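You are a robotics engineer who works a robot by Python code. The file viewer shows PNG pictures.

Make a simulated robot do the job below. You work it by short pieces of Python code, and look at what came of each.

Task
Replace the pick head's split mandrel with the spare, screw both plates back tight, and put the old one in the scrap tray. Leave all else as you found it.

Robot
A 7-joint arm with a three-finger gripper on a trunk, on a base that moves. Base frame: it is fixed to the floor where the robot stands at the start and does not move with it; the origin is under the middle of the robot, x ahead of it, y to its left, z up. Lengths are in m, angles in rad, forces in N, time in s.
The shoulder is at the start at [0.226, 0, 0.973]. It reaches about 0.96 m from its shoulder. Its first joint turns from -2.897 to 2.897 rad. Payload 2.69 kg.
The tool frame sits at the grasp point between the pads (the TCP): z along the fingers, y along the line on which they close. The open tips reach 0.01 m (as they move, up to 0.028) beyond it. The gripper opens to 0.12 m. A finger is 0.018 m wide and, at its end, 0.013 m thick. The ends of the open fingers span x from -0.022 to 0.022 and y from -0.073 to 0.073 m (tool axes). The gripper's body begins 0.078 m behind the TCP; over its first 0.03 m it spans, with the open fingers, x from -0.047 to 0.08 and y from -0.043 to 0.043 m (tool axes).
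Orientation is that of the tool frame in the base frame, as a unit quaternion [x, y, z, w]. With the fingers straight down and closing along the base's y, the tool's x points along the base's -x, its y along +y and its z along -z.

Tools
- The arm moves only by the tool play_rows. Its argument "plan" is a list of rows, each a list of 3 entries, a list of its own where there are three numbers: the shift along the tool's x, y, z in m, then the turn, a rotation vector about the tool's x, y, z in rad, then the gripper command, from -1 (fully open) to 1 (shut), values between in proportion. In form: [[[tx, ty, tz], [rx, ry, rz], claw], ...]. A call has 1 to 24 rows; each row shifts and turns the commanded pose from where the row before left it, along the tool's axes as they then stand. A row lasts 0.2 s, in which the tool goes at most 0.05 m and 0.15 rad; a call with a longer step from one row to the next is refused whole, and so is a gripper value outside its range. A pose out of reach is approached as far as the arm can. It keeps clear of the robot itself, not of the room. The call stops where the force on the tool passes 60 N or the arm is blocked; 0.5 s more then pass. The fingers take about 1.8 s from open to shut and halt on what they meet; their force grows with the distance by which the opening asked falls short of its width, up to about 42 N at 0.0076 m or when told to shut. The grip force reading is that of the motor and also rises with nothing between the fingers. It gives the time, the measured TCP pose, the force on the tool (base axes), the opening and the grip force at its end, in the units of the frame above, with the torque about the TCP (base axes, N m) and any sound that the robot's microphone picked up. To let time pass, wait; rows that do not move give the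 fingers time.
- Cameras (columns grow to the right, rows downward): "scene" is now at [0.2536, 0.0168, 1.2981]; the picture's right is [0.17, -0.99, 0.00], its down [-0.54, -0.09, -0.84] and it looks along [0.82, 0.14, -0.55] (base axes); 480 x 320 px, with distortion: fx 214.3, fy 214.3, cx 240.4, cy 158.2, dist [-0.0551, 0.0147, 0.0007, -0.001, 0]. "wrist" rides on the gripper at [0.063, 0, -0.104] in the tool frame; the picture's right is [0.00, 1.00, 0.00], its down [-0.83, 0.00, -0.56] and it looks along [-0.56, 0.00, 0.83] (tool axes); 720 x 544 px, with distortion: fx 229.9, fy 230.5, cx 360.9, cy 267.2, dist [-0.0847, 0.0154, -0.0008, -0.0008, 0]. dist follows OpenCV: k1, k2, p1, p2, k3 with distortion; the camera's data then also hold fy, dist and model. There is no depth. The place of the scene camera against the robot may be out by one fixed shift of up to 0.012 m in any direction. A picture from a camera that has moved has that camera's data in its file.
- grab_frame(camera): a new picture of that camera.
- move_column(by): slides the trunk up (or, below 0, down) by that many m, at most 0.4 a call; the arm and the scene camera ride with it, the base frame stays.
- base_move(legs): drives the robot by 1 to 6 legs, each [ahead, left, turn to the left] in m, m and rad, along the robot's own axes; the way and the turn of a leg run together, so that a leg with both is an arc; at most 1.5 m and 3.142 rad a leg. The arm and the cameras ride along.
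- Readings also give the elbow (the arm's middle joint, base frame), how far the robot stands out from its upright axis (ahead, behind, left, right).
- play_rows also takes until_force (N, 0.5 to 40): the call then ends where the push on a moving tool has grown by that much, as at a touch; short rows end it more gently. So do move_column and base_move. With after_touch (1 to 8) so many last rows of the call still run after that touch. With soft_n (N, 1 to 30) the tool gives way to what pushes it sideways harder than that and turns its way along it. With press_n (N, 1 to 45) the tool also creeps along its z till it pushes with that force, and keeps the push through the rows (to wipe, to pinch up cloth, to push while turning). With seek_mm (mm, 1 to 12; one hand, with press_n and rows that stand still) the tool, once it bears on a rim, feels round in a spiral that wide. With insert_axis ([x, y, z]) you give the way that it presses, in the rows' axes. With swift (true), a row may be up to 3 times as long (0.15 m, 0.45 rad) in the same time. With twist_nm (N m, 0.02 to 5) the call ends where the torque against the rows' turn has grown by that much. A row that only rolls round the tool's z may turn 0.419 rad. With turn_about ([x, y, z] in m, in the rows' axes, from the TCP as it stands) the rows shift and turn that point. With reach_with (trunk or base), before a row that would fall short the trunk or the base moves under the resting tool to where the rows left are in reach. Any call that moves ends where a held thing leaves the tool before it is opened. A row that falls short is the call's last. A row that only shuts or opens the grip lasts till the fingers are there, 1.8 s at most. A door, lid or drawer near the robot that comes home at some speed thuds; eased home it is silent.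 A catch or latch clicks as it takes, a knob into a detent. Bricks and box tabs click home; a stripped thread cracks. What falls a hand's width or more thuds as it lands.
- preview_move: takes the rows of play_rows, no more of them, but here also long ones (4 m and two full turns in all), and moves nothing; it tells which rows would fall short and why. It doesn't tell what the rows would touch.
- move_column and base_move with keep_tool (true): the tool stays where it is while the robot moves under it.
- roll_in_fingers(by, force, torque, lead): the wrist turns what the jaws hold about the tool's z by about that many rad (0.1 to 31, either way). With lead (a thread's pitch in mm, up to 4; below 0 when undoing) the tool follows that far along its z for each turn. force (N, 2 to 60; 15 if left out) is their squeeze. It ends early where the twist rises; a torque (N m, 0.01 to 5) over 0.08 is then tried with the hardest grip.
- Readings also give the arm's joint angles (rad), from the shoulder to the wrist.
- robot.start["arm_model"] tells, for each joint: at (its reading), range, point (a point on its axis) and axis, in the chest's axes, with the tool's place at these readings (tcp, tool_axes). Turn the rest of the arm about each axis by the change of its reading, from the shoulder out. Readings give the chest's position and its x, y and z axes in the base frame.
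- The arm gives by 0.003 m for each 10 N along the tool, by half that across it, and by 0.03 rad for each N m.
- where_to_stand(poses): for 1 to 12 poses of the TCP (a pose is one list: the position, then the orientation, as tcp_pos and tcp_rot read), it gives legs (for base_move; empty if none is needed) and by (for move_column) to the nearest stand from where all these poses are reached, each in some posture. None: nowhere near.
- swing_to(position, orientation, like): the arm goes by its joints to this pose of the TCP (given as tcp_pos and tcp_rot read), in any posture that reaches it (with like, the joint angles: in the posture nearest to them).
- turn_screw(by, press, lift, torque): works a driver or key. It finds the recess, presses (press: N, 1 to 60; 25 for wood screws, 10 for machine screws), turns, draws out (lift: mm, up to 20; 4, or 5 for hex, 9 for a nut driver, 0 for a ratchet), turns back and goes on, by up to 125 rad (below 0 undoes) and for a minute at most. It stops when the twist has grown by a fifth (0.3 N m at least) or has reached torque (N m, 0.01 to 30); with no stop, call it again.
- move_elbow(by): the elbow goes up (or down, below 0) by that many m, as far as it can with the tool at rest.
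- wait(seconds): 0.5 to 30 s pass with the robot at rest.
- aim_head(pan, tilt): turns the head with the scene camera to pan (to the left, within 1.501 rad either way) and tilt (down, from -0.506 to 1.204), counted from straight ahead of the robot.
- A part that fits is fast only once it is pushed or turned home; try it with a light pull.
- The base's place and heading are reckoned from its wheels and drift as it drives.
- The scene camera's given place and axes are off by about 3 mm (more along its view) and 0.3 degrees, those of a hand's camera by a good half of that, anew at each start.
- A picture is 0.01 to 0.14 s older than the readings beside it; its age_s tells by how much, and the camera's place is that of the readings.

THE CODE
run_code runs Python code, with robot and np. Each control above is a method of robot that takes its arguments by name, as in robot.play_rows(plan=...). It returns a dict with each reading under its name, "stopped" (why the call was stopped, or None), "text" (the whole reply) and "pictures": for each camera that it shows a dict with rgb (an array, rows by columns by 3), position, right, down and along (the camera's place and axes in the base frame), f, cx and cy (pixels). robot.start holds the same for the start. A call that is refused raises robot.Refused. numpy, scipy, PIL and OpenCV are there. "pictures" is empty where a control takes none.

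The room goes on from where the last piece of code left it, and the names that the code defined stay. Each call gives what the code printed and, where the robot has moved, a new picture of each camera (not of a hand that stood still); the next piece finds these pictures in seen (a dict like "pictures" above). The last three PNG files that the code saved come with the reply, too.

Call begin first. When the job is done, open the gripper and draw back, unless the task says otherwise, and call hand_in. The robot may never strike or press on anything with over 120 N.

Request:
begin()

```text
The code runs in /workdir/runs/start0.
time_s: 0.0
tcp_pos: [0.4799, -0.0475, 1.0746]
tcp_rot: [0.0, 1.0, 0.001, 0.0]
contact_force: [-0.3, -0.8, 0.2]
wrist_torque: [0.01, 0.01, 0.02]
width: 0.1196
finger_force: 0.0
joint angles: [-1.016, 1.957, 0.714, 2.084, 0.735, 2.011, 1.698]
elbow: [0.4136, 0.2615, 1.1322]
trunk travel left (down, up): [-0.55, 0.063]
robot x, y, heading: [-0.0012, 0.0009, -0.002]
stands out: [0.527, 0.306, 0.332, 0.306]
chest position: [0.1259, -0.0007, 0.9729]
chest axes: [[1.0, 0.0, 0.0], [0.0, 1.0, 0.0], [0.0, 0.0, 1.0]]
head pan, tilt: [0.171, 0.579]
at 0 s; pictures: scene, wrist
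```

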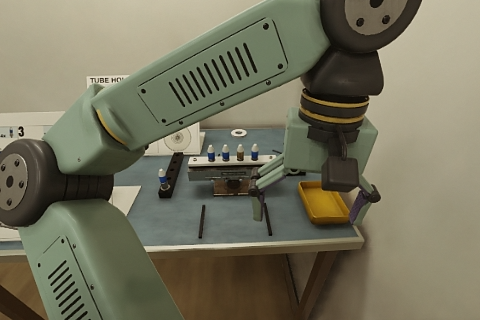

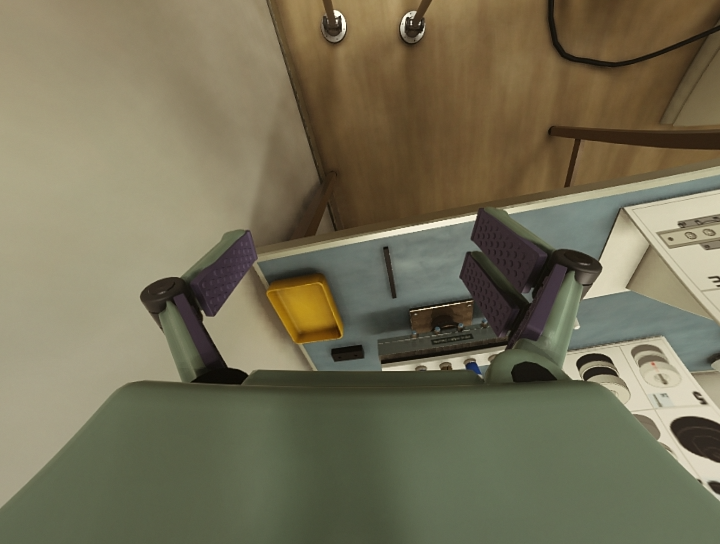

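```python
import numpy as np, cv2
from PIL import Image
for k,v in robot.start.items():
    if k!='pictures': print(k, v)
for k,v in robot.start['pictures'].items():
    print(k,{a:b for a,b in v.items() if a!='rgb'})
im=robot.start['pictures']['scene']['rgb']
Image.fromarray(im).resize((1440,960),Image.LANCZOS).save('s.png')
im=robot.start['pictures']['wrist']['rgb']
Image.fromarray(im[180:420,220:720]).resize((1500,720),Image.LANCZOS).save('w.png')
print([m for m in dir(robot) if not m.startswith('_')])
```

```text
stopped None
text time_s: 0.0
tcp_pos: [0.4799, -0.0475, 1.0746]
tcp_rot: [0.0, 1.0, 0.001, 0.0]
contact_force: [-0.3, -0.8, 0.2]
wrist_torque: [0.01, 0.01, 0.02]
width: 0.1196
finger_force: 0.0
joint angles: [-1.016, 1.957, 0.714, 2.084, 0.735, 2.011, 1.698]
elbow: [0.4136, 0.2615, 1.1322]
trunk travel left (down, up): [-0.55, 0.063]
robot x, y, heading: [-0.0012, 0.0009, -0.002]
stands out: [0.527, 0.306, 0.332, 0.306]
chest position: [0.1259, -0.0007, 0.9729]
chest axes: [[1.0, 0.0, 0.0], [0.0, 1.0, 0.0], [0.0, 0.0, 1.0]]
head pan, tilt: [0.171, 0.579]
time_s 0.0
tcp_pos [0.4799, -0.0475, 1.0746]
tcp_rot [0.0, 1.0, 0.001, 0.0]
contact_force [-0.3, -0.8, 0.2]
wrist_torque [0.01, 0.01, 0.02]
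width 0.1196
finger_force 0.0
joint angles [-1.016, 1.957, 0.714, 2.084, 0.735, 2.011, 1.698]
elbow [0.4136, 0.2615, 1.1322]
trunk travel left (down, up) [-0.55, 0.063]
robot x, y, heading [-0.0012, 0.0009, -0.002]
stands out [0.527, 0.306, 0.332, 0.306]
chest position [0.1259, -0.0007, 0.9729]
chest axes [[1.0, 0.0, 0.0], [0.0, 1.0, 0.0], [0.0, 0.0, 1.0]]
head pan, tilt [0.171, 0.579]
arm_model {'at': [-1.01526, 1.95721, 0.71419, 2.08305, 0.73478, 2.00992, 1.69821], 'range': [[-2.86234, 2.86234], [-1.15192, 2.16421], [-2.56563, 2.56563], [0.03491, 2.56563], [-2.86234, 2.86234], [-2.00713, 2.00713], [-3.00197, 3.00197]], 'point': [[0.1, 0.0, 0.1], [0.1, 0.0, 0.0], [0.1528, 0.085, 0.0407], [0.2902, 0.2626, 0.1604], [0.3254, 0.1732, 0.2331], [0.3535, -0.0466, 0.3372], [0.3535, -0.0466, 0.2672]], 'axis': [[0.0, 0.0, -1.0], [0.8496, -0.5274, 0.0], [0.4885, 0.787, 0.3769], [0.7722, -0.1888, -0.6067], [0.1147, -0.8978, 0.4253], [0.9919, 0.1267, 0.0], [0.0001, -0.0001, -1.0]], 'slides': [False, False, False, False, False, False, False], 'tcp': [0.3535, -0.0466, 0.1018], 'tool_axes': [[-1.0, 0.0003, -0.0001], [0.0003, 1.0, -0.0001], [0.0001, -0.0001, -1.0]]}
scene {'position': array([0.2536, 0.0168, 1.2981]), 'right': array([ 0.1703, -0.9854,  0.    ]), 'down': array([-0.5391, -0.0932, -0.8371]), 'along': array([ 0.8249,  0.1426, -0.5471]), 'f': 214.3, 'cx': 240.4, 'cy': 158.2, 'fy': 214.3, 'dist': array([-0.0551,  0.0147,  0.0007, -0.001 ,  0.    ]), 'model': 'radial', 'age_s': 0.04}
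wrist {'position': array([ 0.417 , -0.0479,  1.1797]), 'right': array([-0.0048,  1.    ,  0.0021]), 'down': array([0.8312, 0.0028, 0.556 ]), 'along': array([ 0.556 ,  0.0044, -0.8312]), 'f': 229.9, 'cx': 360.9, 'cy': 267.2, 'fy': 230.5, 'dist': array([-0.0847,  0.0154, -0.0008, -0.0008,  0.    ]), 'model': 'radial', 'age_s': 0.045}
['Refused', 'start']
at 0 s; pictures: s.png, w.png
```

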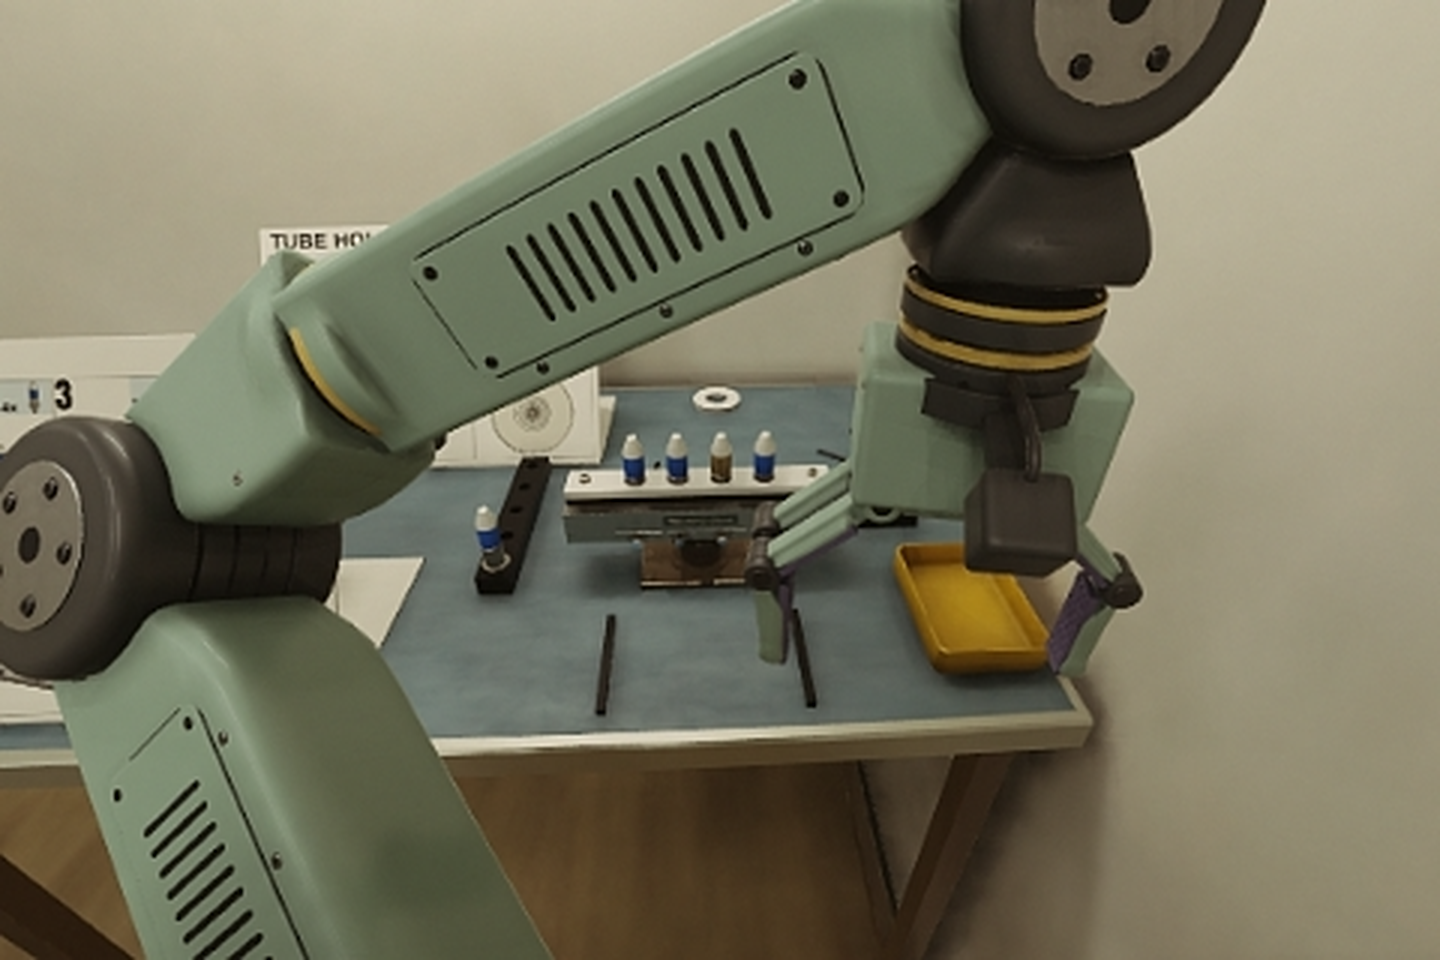

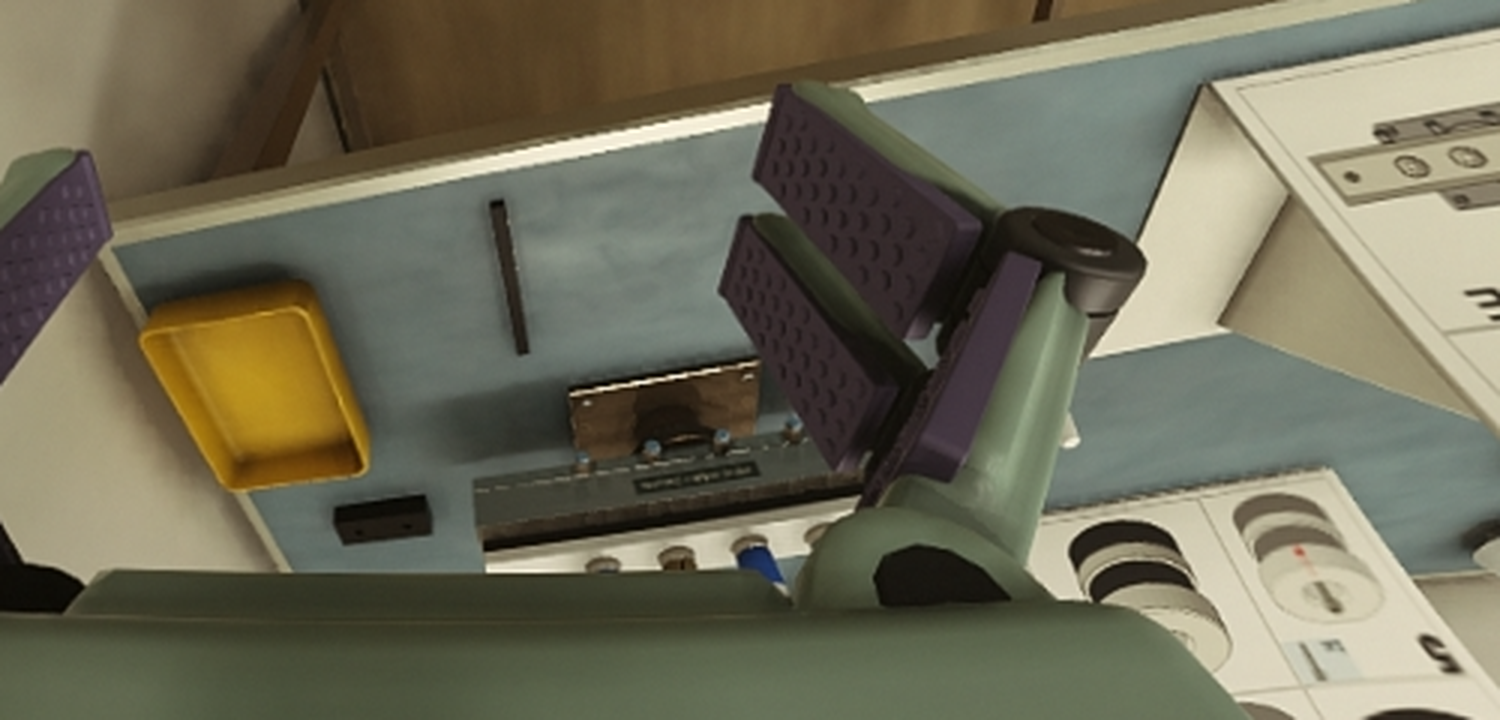

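```python
from scipy.spatial.transform import Rotation as Rot
import time
def Kd(p):
    return np.array([[p['f'],0,p['cx']],[0,p.get('fy',p['f']),p['cy']],[0,0,1.]]), np.array(p['dist'],float)
def camR(p):
    M=np.stack([p['right'],p['down'],p['along']],1).astype(float)
    u,s,vt=np.linalg.svd(M); return u@vt
def ray(p,u,v):
    K,d=Kd(p)
    x=cv2.undistortPointsIter(np.array([[[u,v]]],float),K,d,None,None,(3,100,1e-10))[0,0]
    r=camR(p)@np.array([x[0],x[1],1.]); return np.array(p['position'],float), r/np.linalg.norm(r)
def proj(p,P):
    K,d=Kd(p); P=np.atleast_2d(np.array(P,float))
    Q=(P-p['position'])@camR(p)
    return cv2.projectPoints(Q,np.zeros(3),np.zeros(3),K,d)[0][:,0]
def onz(p,u,v,z):
    o,r=ray(p,u,v); return o+r*(z-o[2])/r[2]
def tri(obs):
    A=np.zeros((3,3));b=np.zeros(3)
    for p,u,v in obs:
        o,r=ray(p,u,v); M=np.eye(3)-np.outer(r,r); A+=M;b+=M@o
    P=np.linalg.solve(A,b)
    return P,[np.round(proj(p,P)[0]-[u,v],1).tolist() for p,u,v in obs]
np.set_printoptions(precision=4,suppress=True)
S0=robot.start['pictures']['scene'];W0=robot.start['pictures']['wrist']
for a,b in [((811,706),(497,202)),((796,611),(523,353)),((641,586),(758,362)),((1075,678),(118,245))]:
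    print(tri([(S0,a[0]/3-.33,a[1]/3-.33),(W0,220+b[0]/3-.33,180+b[1]/3-.33)]))
```

```text
(array([ 0.6113, -0.0013,  0.8299]), [[0.9, 1.0], [1.4, 1.3]])
(array([0.7279, 0.0223, 0.8267]), [[0.1, 0.4], [0.3, 0.5]])
(array([0.7333, 0.1864, 0.8306]), [[0.0, 0.2], [0.1, 0.3]])
(array([ 0.5421, -0.1525,  0.9827]), [[-0.4, 0.1], [-0.7, 0.1]])
at 0 s; pictures: none, as the robot has not moved
```

```python
for n,a in dict(corner=(1088,712),edgeL=(440,738),tray1=(935,668),tray2=(1050,668),tray3=(898,548),rack=(495,592),rack2=(537,458),washer=(716,398),back=(600,387),back2=(860,387),book=(423,558)).items():
    print(n,onz(S0,a[0]/3-.33,a[1]/3-.33,0.825))
last=robot.start
def upd(r):
    global last
    last=r; return r
def pose():
    return np.array(last['tcp_pos'],float), Rot.from_quat(last['tcp_rot'])
def brief(r):
    print('t',r.get('time_s'),'pos',r.get('tcp_pos'),'rot',r.get('tcp_rot'),'F',r.get('contact_force'),'T',r.get('wrist_torque'),'w',r.get('width'),'ff',r.get('finger_force'),'stop',r.get('stopped'))
GRIP=[-1.0]
def rows_to(p0,R0,p1,R1,g,step=0.045,rstep=0.13,nmin=1):
    d=np.array(p1)-p0; rv=(R0.inv()*R1).as_rotvec()
    n=int(max(nmin,np.ceil(np.linalg.norm(d)/step),np.ceil(np.linalg.norm(rv)/rstep)))
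    rows=[];R=R0
    for i in range(n):
        rows.append([R.inv().apply(d/n).tolist(),(rv/n).tolist(),float(g)])
        R=R*Rot.from_rotvec(rv/n)
    return rows
def Rdown(yaw=0.,pitch=0.,roll=0.):
    # yaw about base z ; pitch>0 tips the fingers ahead (away from the robot)
    return Rot.from_euler('z',yaw)*Rot.from_euler('y',-pitch)*Rot.from_euler('x',roll)*Rot.from_quat([0,1,0,0])
r=robot.grab_frame(camera='wrist'); print(r.keys()); print(r['text'])
r=robot.wait(seconds=0.5); print(r['text'])
```

```text
corner [ 0.6495 -0.2397  0.825 ]
edgeL [0.5314 0.3043 0.825 ]
tray1 [ 0.6786 -0.1106  0.825 ]
tray2 [ 0.6954 -0.2181  0.825 ]
tray3 [ 0.8512 -0.0856  0.825 ]
rack [0.7039 0.3388 0.825 ]
rack2 [0.9672 0.405  0.825 ]
washer [1.196  0.1901 0.825 ]
back [1.2044 0.3932 0.825 ]
back2 [ 1.2807 -0.0454  0.825 ]
book [0.7408 0.4456 0.825 ]
dict_keys(['stopped', 'text', 'taken', 'pictures'])
taken
time_s: 0.5
tcp_pos: [0.48, -0.0475, 1.0746]
tcp_rot: [0.0, 1.0, 0.001, 0.0]
contact_force: [-0.4, 0.0, 0.1]
mean force: [-0.26, 0.14, 0.43]
wrist_torque: [0.0, -0.03, -0.01]
width: 0.1196
finger_force: 0.0
joint angles: [-1.016, 1.957, 0.714, 2.082, 0.735, 2.011, 1.698]
elbow: [0.4136, 0.2615, 1.1322]
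trunk travel left (down, up): [-0.55, 0.063]
robot x, y, heading: [-0.0012, 0.0009, -0.002]
stands out: [0.527, 0.306, 0.332, 0.306]
chest position: [0.1259, -0.0007, 0.9729]
chest axes: [[1.0, 0.0, 0.0], [0.0, 1.0, 0.0], [0.0, 0.0, 1.0]]
head pan, tilt: [0.171, 0.579]
at 1 s; pictures: scene, wrist
```

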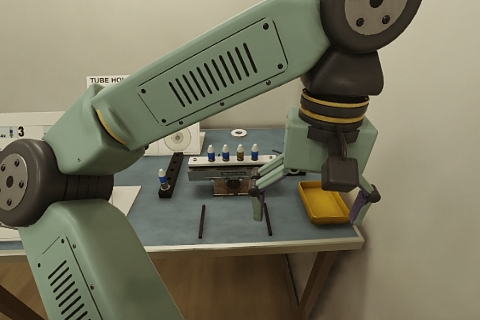

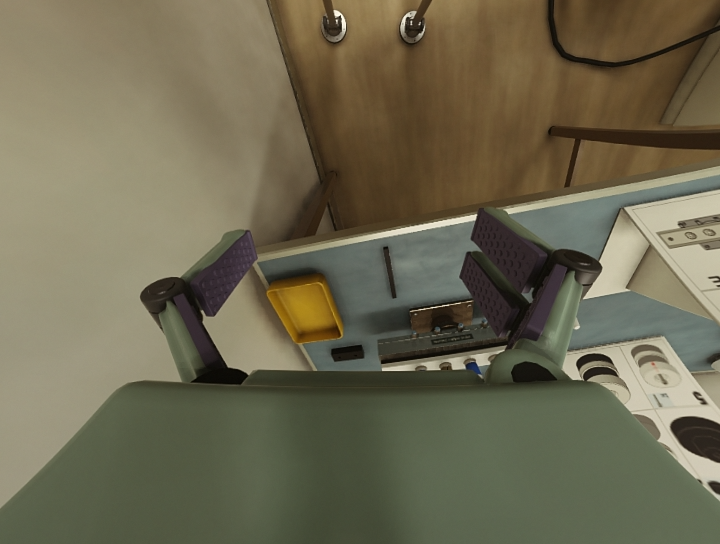

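```python
YAW=np.radians(11.6)
CMD=[None]
def play(rows,**k):
    r=None
    for i in range(0,len(rows),24):
        r=upd(robot.play_rows(plan=rows[i:i+24],**k))
        if r['stopped']: break
    return r
def goto(p,R=None,g=None,step=0.045,rstep=0.13,quiet=False,**k):
    p0,R0=pose()
    if R is None: R=R0
    if g is not None: GRIP[0]=g
    r=play(rows_to(p0,R0,np.array(p,float),R,GRIP[0],step,rstep),**k)
    if not quiet: brief(r)
    return r
def snap(c='wrist'):
    return robot.grab_frame(camera=c)['pictures'][c]
def crop(p,box,s,name,flip=False):
    im=Image.fromarray(p['rgb']).crop(box); im=im.resize((int(im.width*s),int(im.height*s)),Image.BICUBIC)
    if flip: im=im.rotate(180)
    im.save(name)
r=goto([0.74,0.11,1.12],Rdown(YAW)); print(r['text'])
W1=snap();crop(W1,(160,100,560,400),3.5,'w.png')
```

```text
t 2.4 pos [0.7279, 0.106, 1.1176] rot [-0.098, 0.995, -0.004, 0.0] F [-0.6, -0.2, -0.2] T [-0.02, -0.01, -0.01] w 0.1196 ff 0.0 stop None
time_s: 2.4
tcp_pos: [0.7279, 0.106, 1.1176]
tcp_rot: [-0.098, 0.995, -0.004, 0.0]
contact_force: [-0.6, -0.2, -0.2]
wrist_torque: [-0.02, -0.01, -0.01]
width: 0.1196
finger_force: 0.0
joint angles: [-0.929, 2.154, 1.274, 1.173, 1.086, 2.021, 2.496]
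elbow: [0.4319, 0.2152, 1.1779]
out of reach, approached as far as the arm can: row 7 (row 7: joint 2, 6 at its end (1 is at the shoulder); short by 0.012 m and 0.017 rad)
joints allow a turn about the tool's z of: [0.524, -5.411]
trunk travel left (down, up): [-0.55, 0.063]
robot x, y, heading: [-0.0012, 0.0009, -0.002]
stands out: [0.778, 0.306, 0.306, 0.306]
chest position: [0.1257, -0.0007, 0.9727]
chest axes: [[1.0, 0.0, 0.0003], [0.0, 1.0, 0.0001], [-0.0003, -0.0001, 1.0]]
head pan, tilt: [0.171, 0.579]
at 2 s; pictures: scene, wrist, w.png
```

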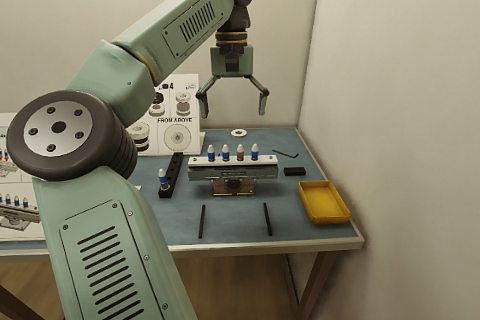

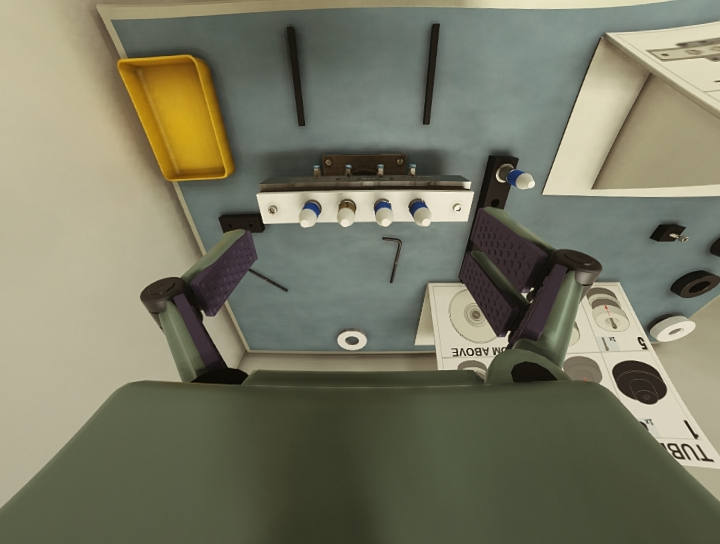

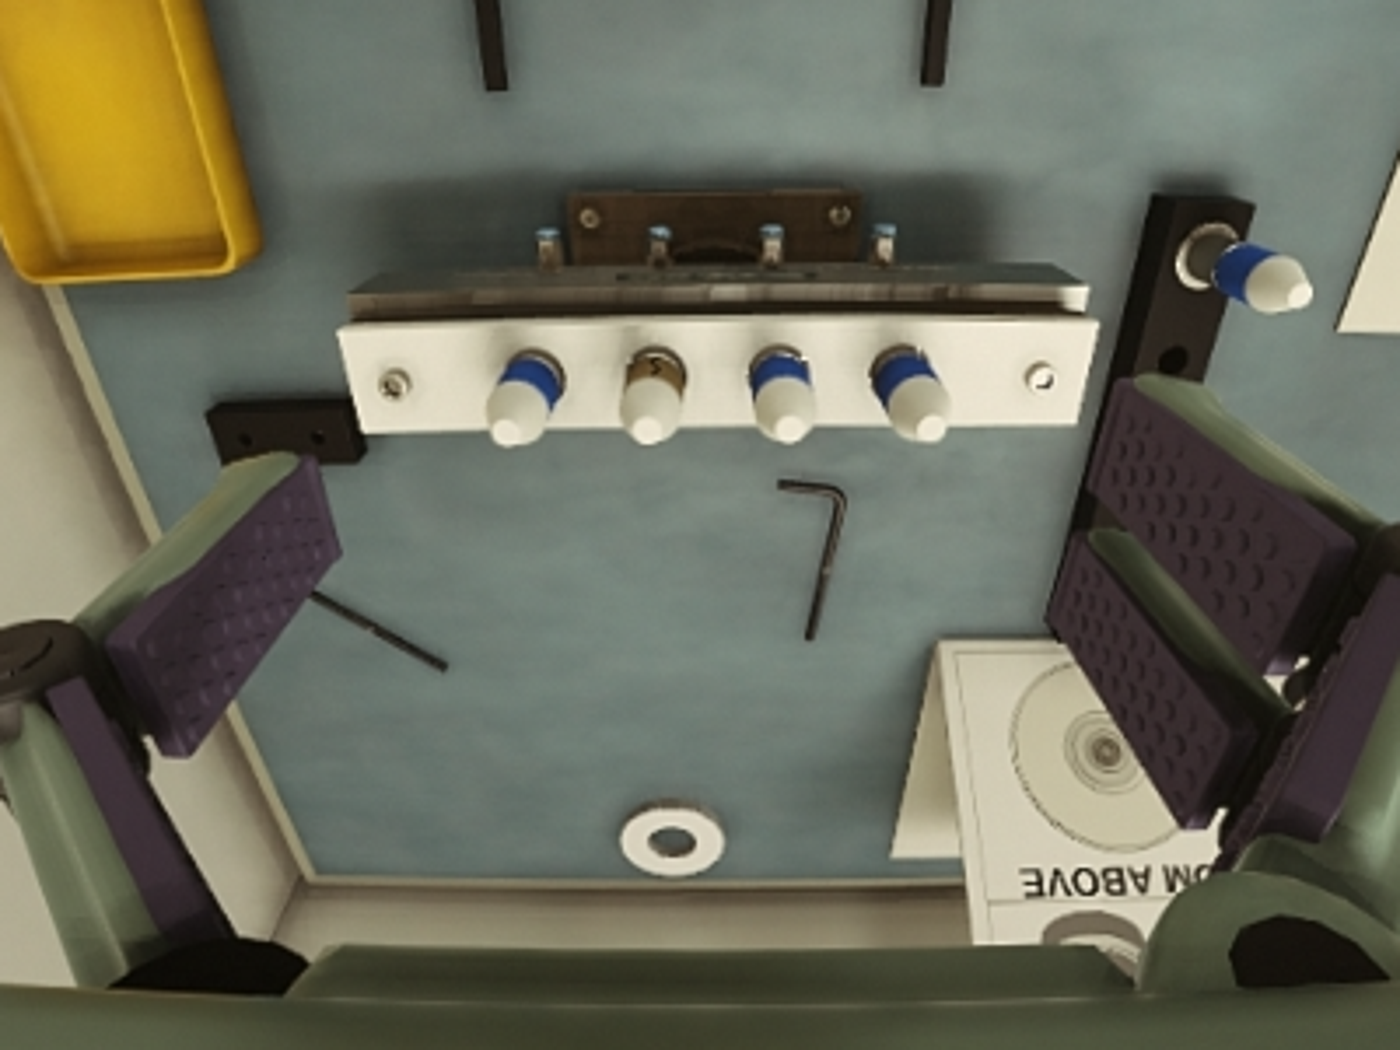

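```python
r=upd(robot.aim_head(pan=0.8,tilt=0.55))
S1=snap('scene');crop(S1,(0,0,480,320),3,'s.png')
```

```text
at 4 s; pictures: scene, wrist, s.png
```

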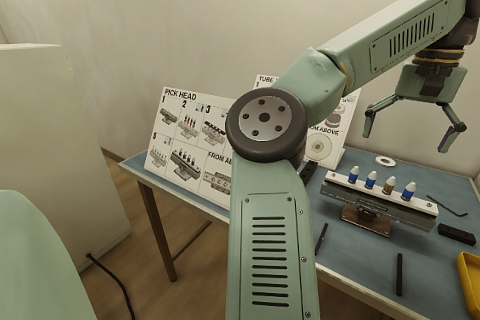

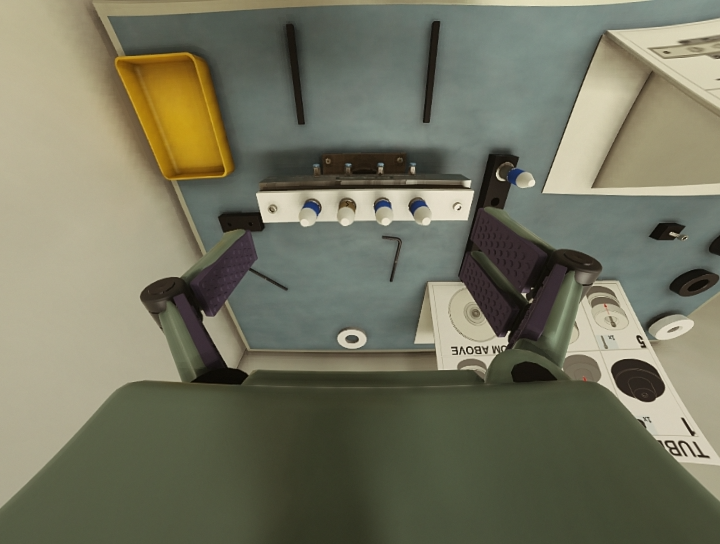

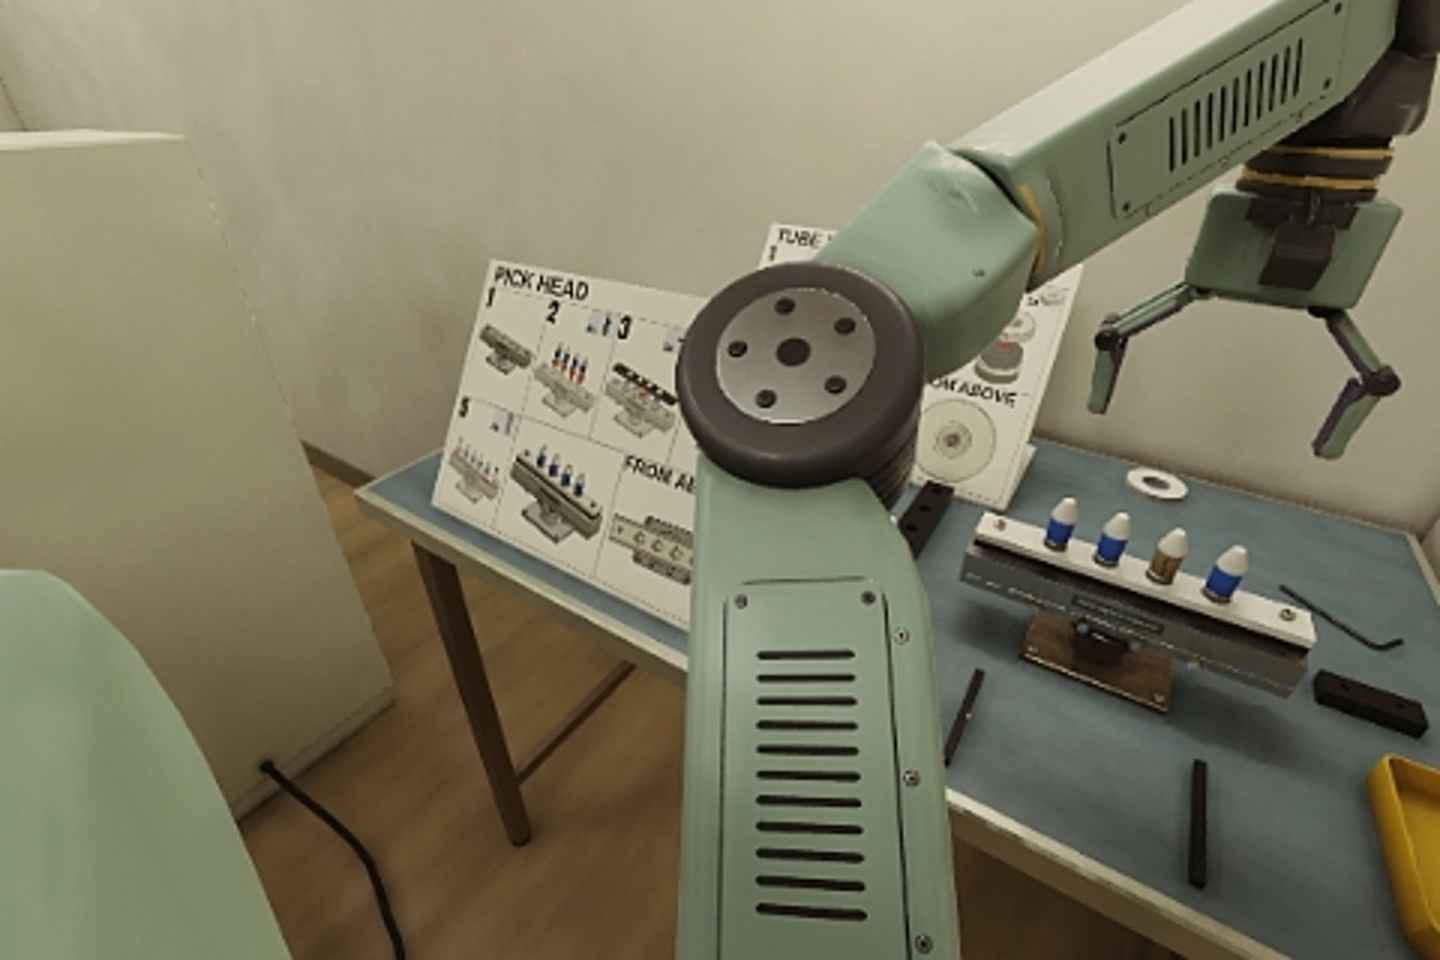

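```python
W1=snap()
print('card BL',onz(S1,432/3,503/3,0.825),'card BR',onz(W1,607,31,0.825),'rearR',onz(W1,543,192,0.825))
print('TL',tri([(S1,492/3,260/3),(S1,492/3+.01,260/3)])[0] if 0 else ray(S1,492/3,260/3))
print('cabinet corner',onz(S1,393/3,700/3,0.0),onz(S1,235/3,825/3,0.0),'table corner',onz(S1,357/3,492/3,0.825))
AM=robot.start['arm_model']
def fk(q,chest=None):
    if chest is None: chest=np.array(last['chest position'])
    T=np.eye(4);pts=[]
    for i in range(7):
        p=np.array(AM['point'][i]);a=np.array(AM['axis'][i]);a=a/np.linalg.norm(a)
        pts.append((T@np.r_[p,1])[:3]+chest)
        R=Rot.from_rotvec(a*(q[i]-AM['at'][i])).as_matrix()
        Ti=np.eye(4);Ti[:3,:3]=R;Ti[:3,3]=p-R@p
        T=T@Ti
    p=(T@np.r_[AM['tcp'],1])[:3]+chest
    R=T[:3,:3]@np.array(AM['tool_axes']).T
    return p,Rot.from_matrix(R),np.array(pts)
print(fk(last['joint angles'])[0],fk(last['joint angles'])[2],last['tcp_pos'],last['joint angles'])
```

```text
card BL [0.4411 0.8446 0.825 ] card BR [0.4976 0.3867 0.825 ] rearR [0.7049 0.4303 0.825 ]
TL (array([0.2258, 0.0716, 1.3008]), array([ 0.4124,  0.8864, -0.2101]))
cabinet corner [0.3719 1.3924 0.    ] [0.0026 1.2971 0.    ] table corner [0.3768 0.9446 0.825 ]
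[0.7291 0.1044 1.1165] [[ 0.2259 -0.0007  1.0727]
 [ 0.2259 -0.0007  0.9727]
 [ 0.2798  0.0716  1.0322]
 [ 0.4292  0.2154  1.1797]
 [ 0.5296  0.2015  1.2448]
 [ 0.7277  0.1056  1.3519]
 [ 0.7282  0.1052  1.2819]] [0.7282, 0.1057, 1.1175] [-0.93, 2.154, 1.272, 1.178, 1.089, 2.016, 2.492]
at 4 s; pictures: none, as the robot has not moved
```

```python
def prev(wps):
    p,R=pose();rows=[]
    for p1,R1 in wps:
        p1=np.array(p1,float)
        rows.append([R.inv().apply(p1-p).tolist(),(R.inv()*R1).as_rotvec().tolist(),GRIP[0]]);p,R=p1,R1
    r=robot.preview_move(plan=rows);print(r['text']);return r
prev([([0.5,0.15,1.10],Rdown(YAW,0.3)),([0.38,0.5,1.08],Rdown(0.3,1.0))])
```

```text
would fall short: row 2 (row 2: joint 6, 7 at its end (1 is at the shoulder); short by 0.093 m and 0.175 rad; another posture of the arm reaches the last pose; with reach_with the robot looks for a place from which the rows are in reach)
at 4 s; pictures: scene, wrist
```

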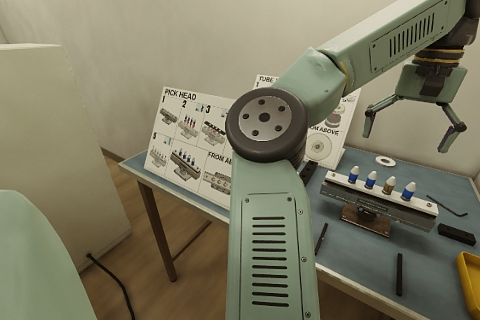

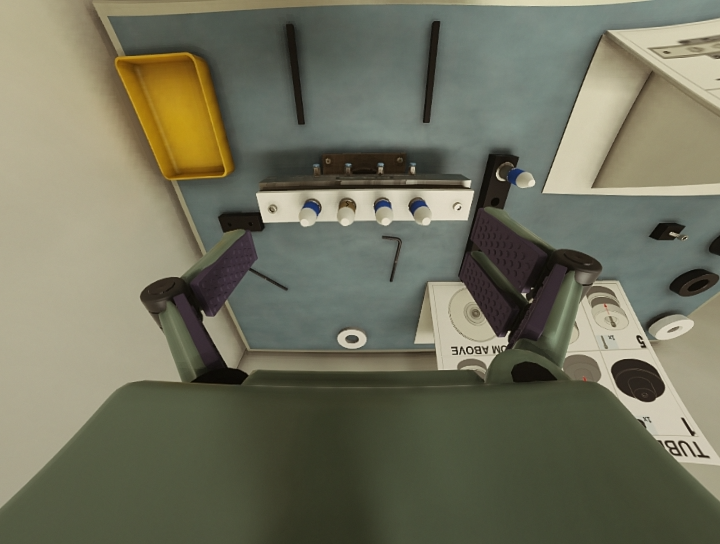

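```python
r=upd(robot.move_column(by=0.06));brief(r)
for tgt in [([0.40,0.45,1.08],Rdown(0.6,0.9)),([0.40,0.50,1.08],Rdown(0.7,0.9)),([0.38,0.52,1.08],Rdown(0.5,0.7)),([0.40,0.55,1.05],Rdown(0.3,0.6))]:
    prev([([0.5,0.15,1.12],Rdown(0.4,0.3)),tgt])
```

```text
t 5.1 pos [0.7291, 0.1048, 1.1759] rot [-0.098, 0.995, -0.004, 0.002] F [-0.2, 0.2, -0.4] T [0.0, 0.01, 0.03] w 0.1196 ff 0.1 stop None
would fall short: row 1 (row 1: the arm would meet the robot's body; short by 0.18 m and 0.262 rad; another posture of the arm reaches the last pose; with reach_with the robot looks for a place from which the rows are in reach)
would fall short: row 1 (row 1: the arm would meet the robot's body; short by 0.18 m and 0.262 rad; another posture of the arm reaches the last pose; with reach_with the robot looks for a place from which the rows are in reach)
would fall short: row 1, 2 (row 1: the arm would meet the robot's body; short by 0.18 m and 0.262 rad; another posture of the arm reaches the last pose; with reach_with the robot looks for a place from which the rows are in reach)
would fall short: row 1, 2 (row 1: the arm would meet the robot's body; short by 0.18 m and 0.262 rad; another posture of the arm reaches the last pose; with reach_with the robot looks for a place from which the rows are in reach)
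at 5 s; pictures: scene, wrist
```

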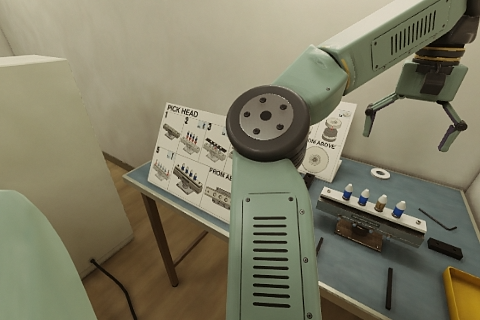

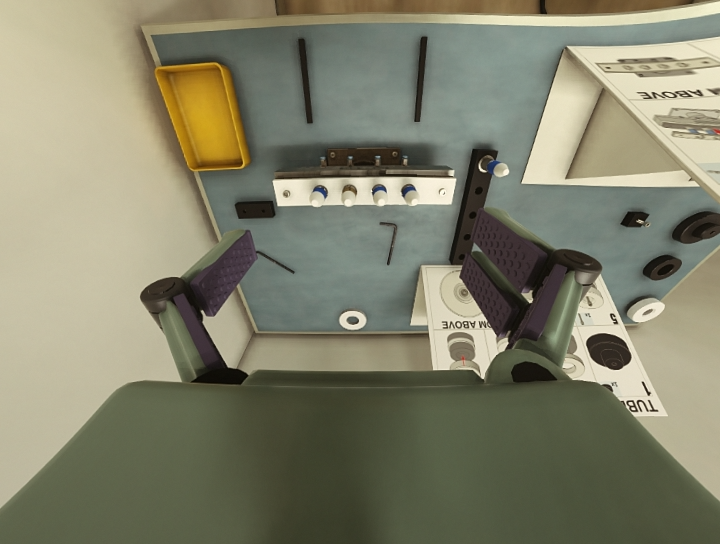

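```python
print(last['text'])
for mid in [([0.55,0.15,1.12],Rdown(0.4,0.0)),([0.55,0.2,1.15],Rdown(0.4,0.1))]:
  for tgt in [([0.40,0.45,1.08],Rdown(0.6,0.9)),([0.38,0.52,1.08],Rdown(0.5,0.7))]:
    prev([mid,([0.45,0.35,1.12],Rdown(0.5,0.3)),tgt])
```

```text
time_s: 5.1
tcp_pos: [0.7291, 0.1048, 1.1759]
tcp_rot: [-0.098, 0.995, -0.004, 0.002]
contact_force: [-0.2, 0.2, -0.4]
wrist_torque: [0.0, 0.01, 0.03]
width: 0.1196
finger_force: 0.1
joint angles: [-0.93, 2.166, 1.283, 1.169, 1.077, 2.014, 2.501]
elbow: [0.4285, 0.2152, 1.24]
trunk travel left (down, up): [-0.61, 0.003]
robot x, y, heading: [-0.0012, 0.0009, -0.002]
stands out: [0.778, 0.306, 0.306, 0.306]
chest position: [0.1253, -0.0007, 1.0294]
chest axes: [[1.0, 0.0, -0.0001], [0.0, 1.0, 0.0], [0.0001, 0.0, 1.0]]
head pan, tilt: [0.798, 0.55]
every row is in reach
would fall short: row 3 (row 3: the arm would meet the robot's body; short by 0.047 m and 0.105 rad; another posture of the arm reaches the last pose; with reach_with the robot looks for a place from which the rows are in reach)
would fall short: row 1, 2, 3 (row 1: the arm would meet the robot's body; short by 0.095 m and 0.105 rad; another posture of the arm reaches the last pose; with reach_with the robot looks for a place from which the rows are in reach)
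would fall short: row 1, 2, 3 (row 1: the arm would meet the robot's body; short by 0.095 m and 0.105 rad; another posture of the arm reaches the last pose; with reach_with the robot looks for a place from which the rows are in reach)
at 5 s; pictures: scene, wrist
```

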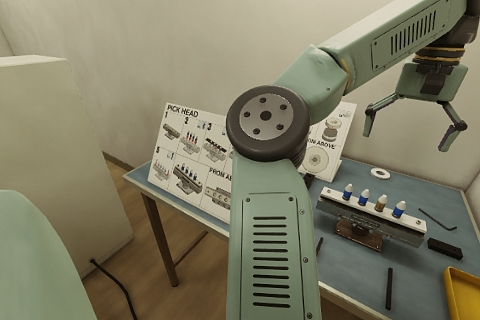

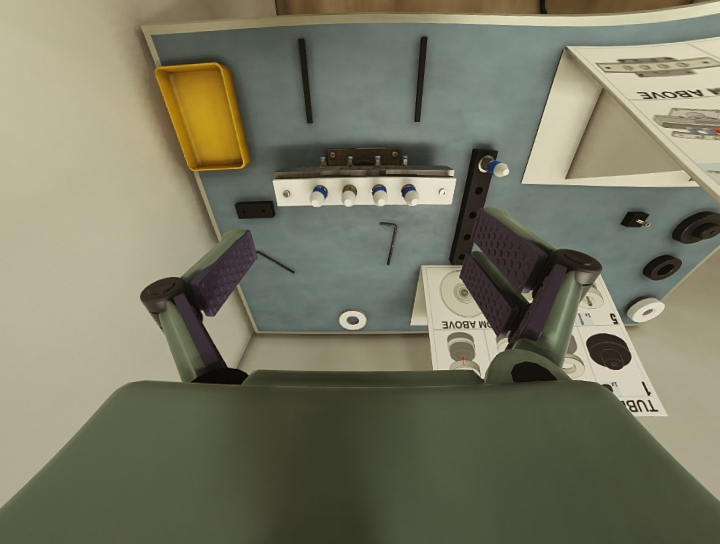

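```python
goto([0.55,0.15,1.12],Rdown(0.4,0.0));goto([0.45,0.35,1.12],Rdown(0.5,0.3));r=goto([0.40,0.45,1.08],Rdown(0.6,0.9));print(r['text'])
W2=snap();crop(W2,(0,0,720,400),2,'w.png',True)
```

```text
t 6.5 pos [0.5504, 0.1508, 1.1221] rot [-0.197, 0.98, -0.001, 0.006] F [0.5, 0.3, -0.2] T [-0.01, 0.04, -0.02] w 0.1196 ff 0.0 stop None
t 8.5 pos [0.4486, 0.3512, 1.1216] rot [-0.247, 0.958, 0.041, 0.139] F [-0.1, 0.6, 0.0] T [0.0, -0.01, -0.01] w 0.1196 ff 0.1 stop None
t 9.7 pos [0.4331, 0.3814, 1.1073] rot [-0.253, 0.938, 0.067, 0.226] F [-0.2, 0.3, 0.1] T [0.0, 0.0, -0.02] w 0.1196 ff 0.1 stop None
time_s: 9.7
tcp_pos: [0.4331, 0.3814, 1.1073]
tcp_rot: [-0.253, 0.938, 0.067, 0.226]
contact_force: [-0.2, 0.3, 0.1]
wrist_torque: [0.0, 0.0, -0.02]
width: 0.1196
finger_force: 0.1
joint angles: [-2.077, 1.611, 0.757, 2.007, 1.41, 1.868, 2.642]
elbow: [0.0735, 0.3253, 1.0753]
out of reach, approached as far as the arm can: row 2 (row 2: the arm would meet the robot's body; short by 0.01 m and 0.052 rad)
joints allow a turn about the tool's z of: [0.349, 0.0]
trunk travel left (down, up): [-0.61, 0.003]
robot x, y, heading: [-0.0012, 0.0009, -0.002]
stands out: [0.482, 0.306, 0.456, 0.306]
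chest position: [0.1255, 0.0002, 1.0342]
chest axes: [[1.0, -0.0001, 0.0], [0.0001, 1.0, 0.0002], [0.0, -0.0002, 1.0]]
head pan, tilt: [0.798, 0.55]
at 10 s; pictures: scene, wrist, w.png
```

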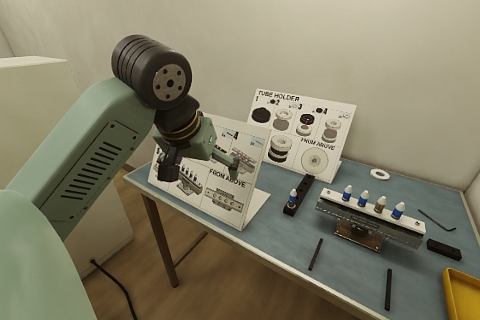

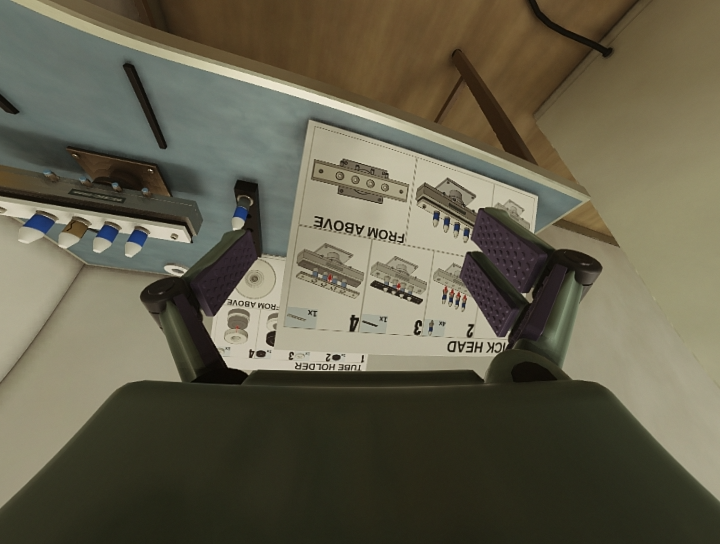

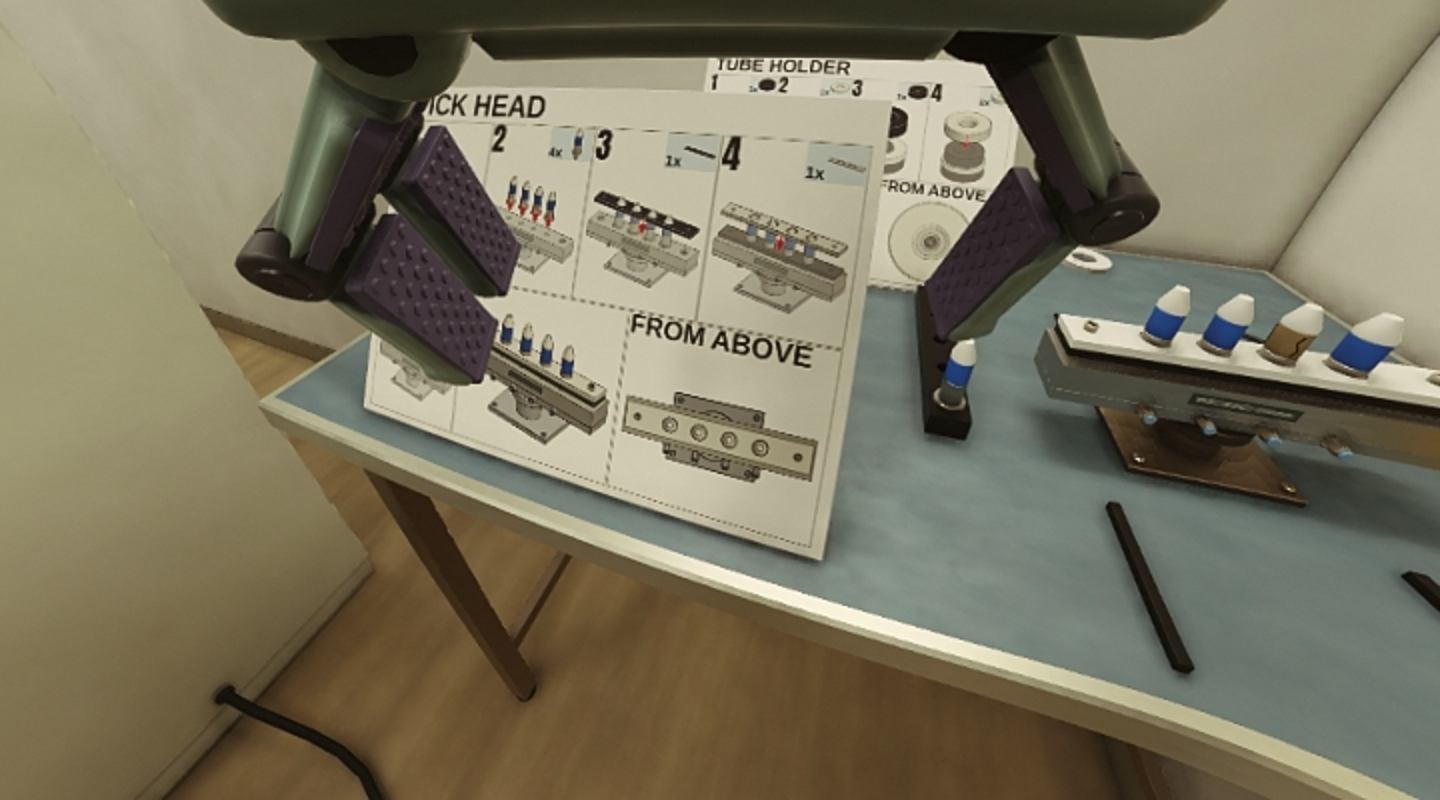

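```python
S2=snap('scene')
print('BR',tri([(S2,240.5,230),(W2,308,120)]),'TR',tri([(S2,271,129),(W2,274,350)]),'BL',tri([(S2,148,179),(W2,538,195)]))
print(onz(W2,308,120,0.825),onz(W2,538,195,0.825))
prev([([0.40,0.50,1.04],Rdown(0.6,0.5)),([0.36,0.62,1.02],Rdown(0.6,0.5))])
crop(W2,(270,110,550,360),5,'w.png',True)
```

```text
BR (array([0.4985, 0.3507, 0.8952]), [[0.0, -0.0], [0.0, -0.1]]) TR (array([0.6489, 0.3871, 1.1289]), [[0.6, 1.4], [1.5, 3.0]]) BL (array([0.4155, 0.7327, 0.8944]), [[1.5, 2.2], [4.1, 3.9]])
[0.5378 0.3565 0.825 ] [0.4328 0.8144 0.825 ]
would fall short: row 2 (row 2: the arm would meet the robot's body; short by 0.096 m and 0.0 rad; another posture of the arm reaches the last pose; with reach_with the robot looks for a place from which the rows are in reach)
at 10 s; pictures: scene, wrist, w.png
```

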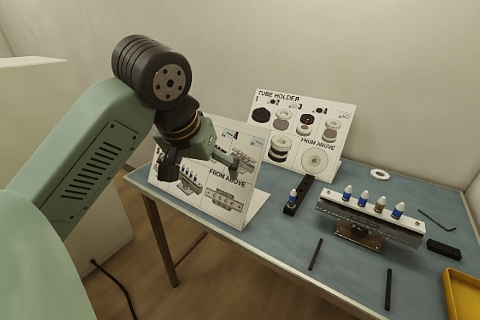

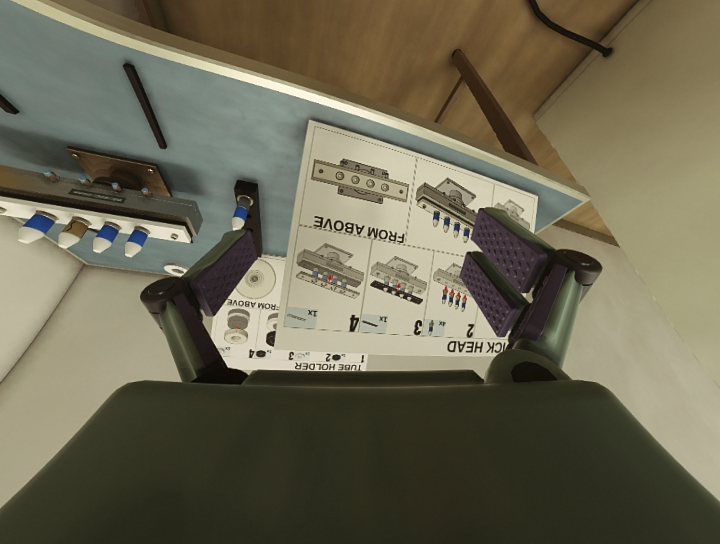

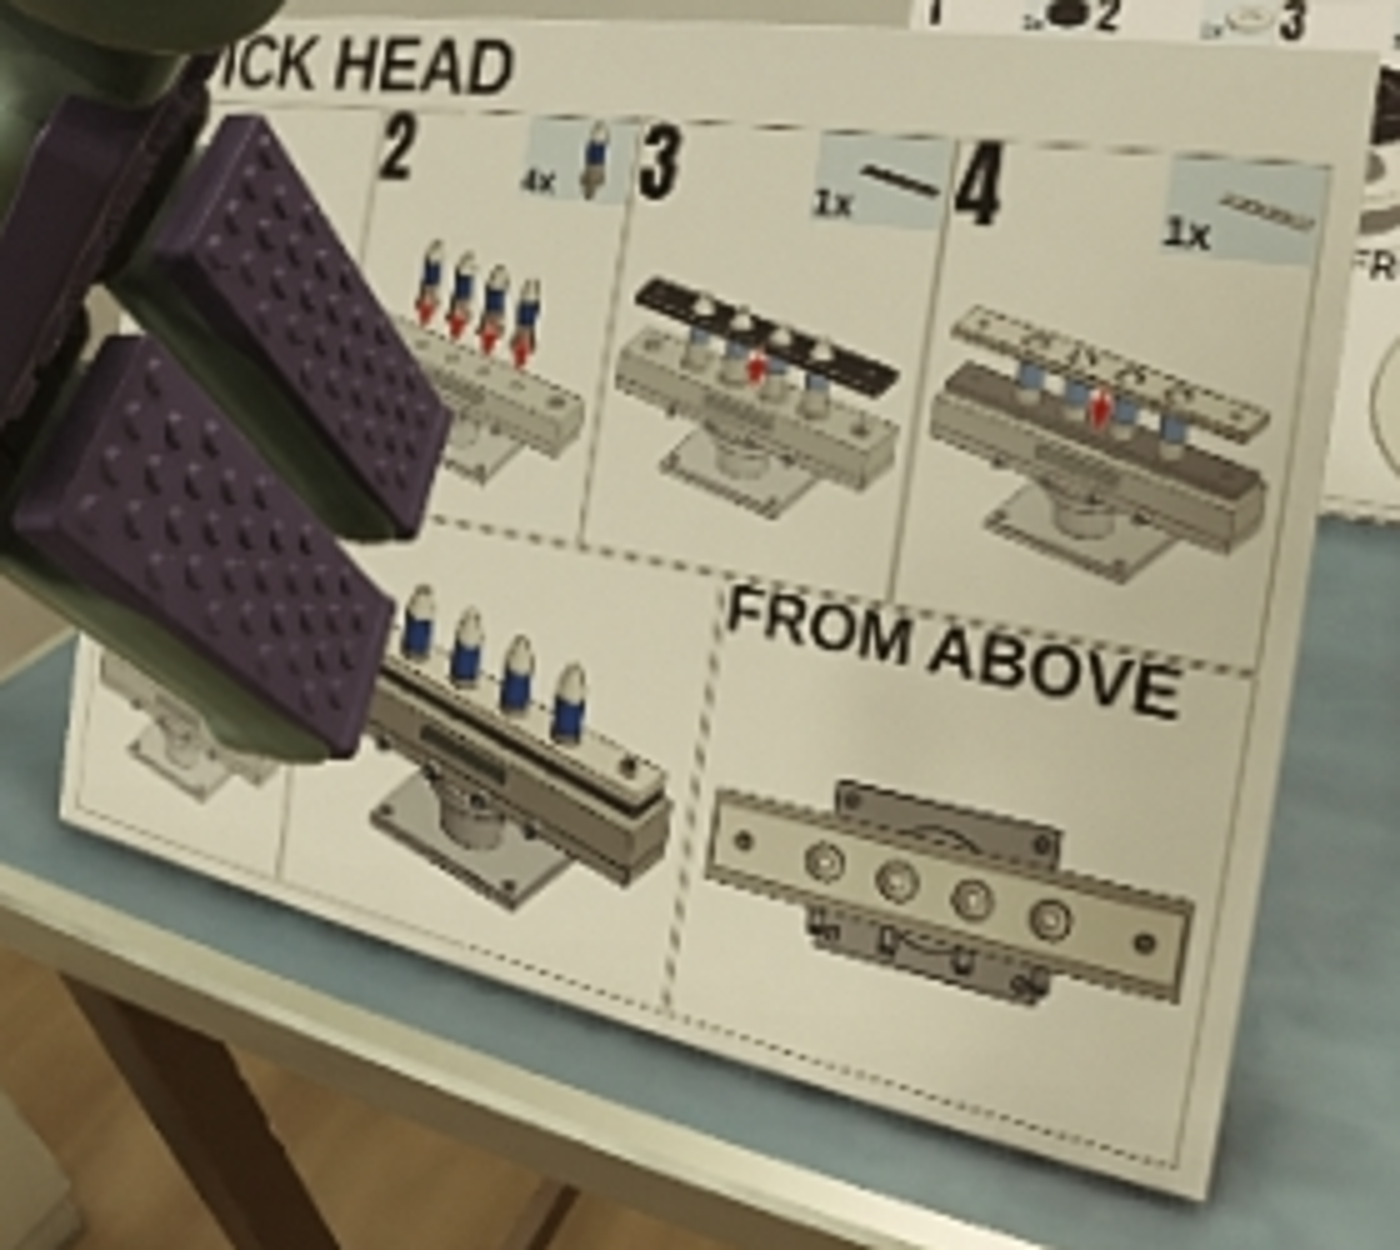

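```python
for n,p in dict(S0=S0,W0=W0,S1=S1,W1=W1,S2=S2,W2=W2).items(): print(n,p['position'],p['along'],p['right'])
print(tri([(S2,240.5,230),(W2,308,120),(W1,607,31)]))
print('railL near',tri([(S0,601/3,713/3),(W1,436,22),(W2,128,65),(S2,310,269)]))
print('railL far',tri([(S0,611/3,616/3),(W1,427,122),(W2,162,148),(S2,321,239)]))
print('railR near',tri([(S0,811/3,706/3),(W1,290,24),(S2,387.5,308),(W0,385.5,247)]))
```

```text
S0 [0.2536 0.0168 1.2981] [ 0.8249  0.1426 -0.5471] [ 0.1703 -0.9854  0.    ]
W0 [ 0.417  -0.0479  1.1797] [ 0.556   0.0044 -0.8312] [-0.0048  1.      0.0021]
S1 [0.2258 0.0716 1.3008] [ 0.595   0.6105 -0.5227] [ 0.7161 -0.698   0.    ]
W1 [0.667  0.0926 1.2215] [ 0.549   0.1076 -0.8289] [-0.2011  0.9796 -0.0059]
S2 [0.2258 0.0714 1.3622] [ 0.595   0.6106 -0.5226] [ 0.7162 -0.6979 -0.0001]
W2 [0.3445 0.3278 1.1706] [ 0.7513  0.4513 -0.4816] [-0.5102  0.86    0.01  ]
(array([0.5135, 0.3575, 0.8695]), [[2.1, 1.7], [3.3, 2.1], [5.2, -3.0]])
railL near (array([0.5514, 0.1603, 0.8669]), [[1.6, -0.2], [5.1, -2.0], [3.5, 2.3], [1.3, 1.3]])
railL far (array([0.6505, 0.183 , 0.8695]), [[1.6, 0.1], [4.6, -2.3], [3.7, 1.6], [1.9, 0.7]])
railR near (array([ 0.5897, -0.0036,  0.8649]), [[2.2, -0.9], [4.4, 1.5], [1.8, 2.5], [2.9, 0.0]])
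at 10 s; pictures: none, as the robot has not moved
```

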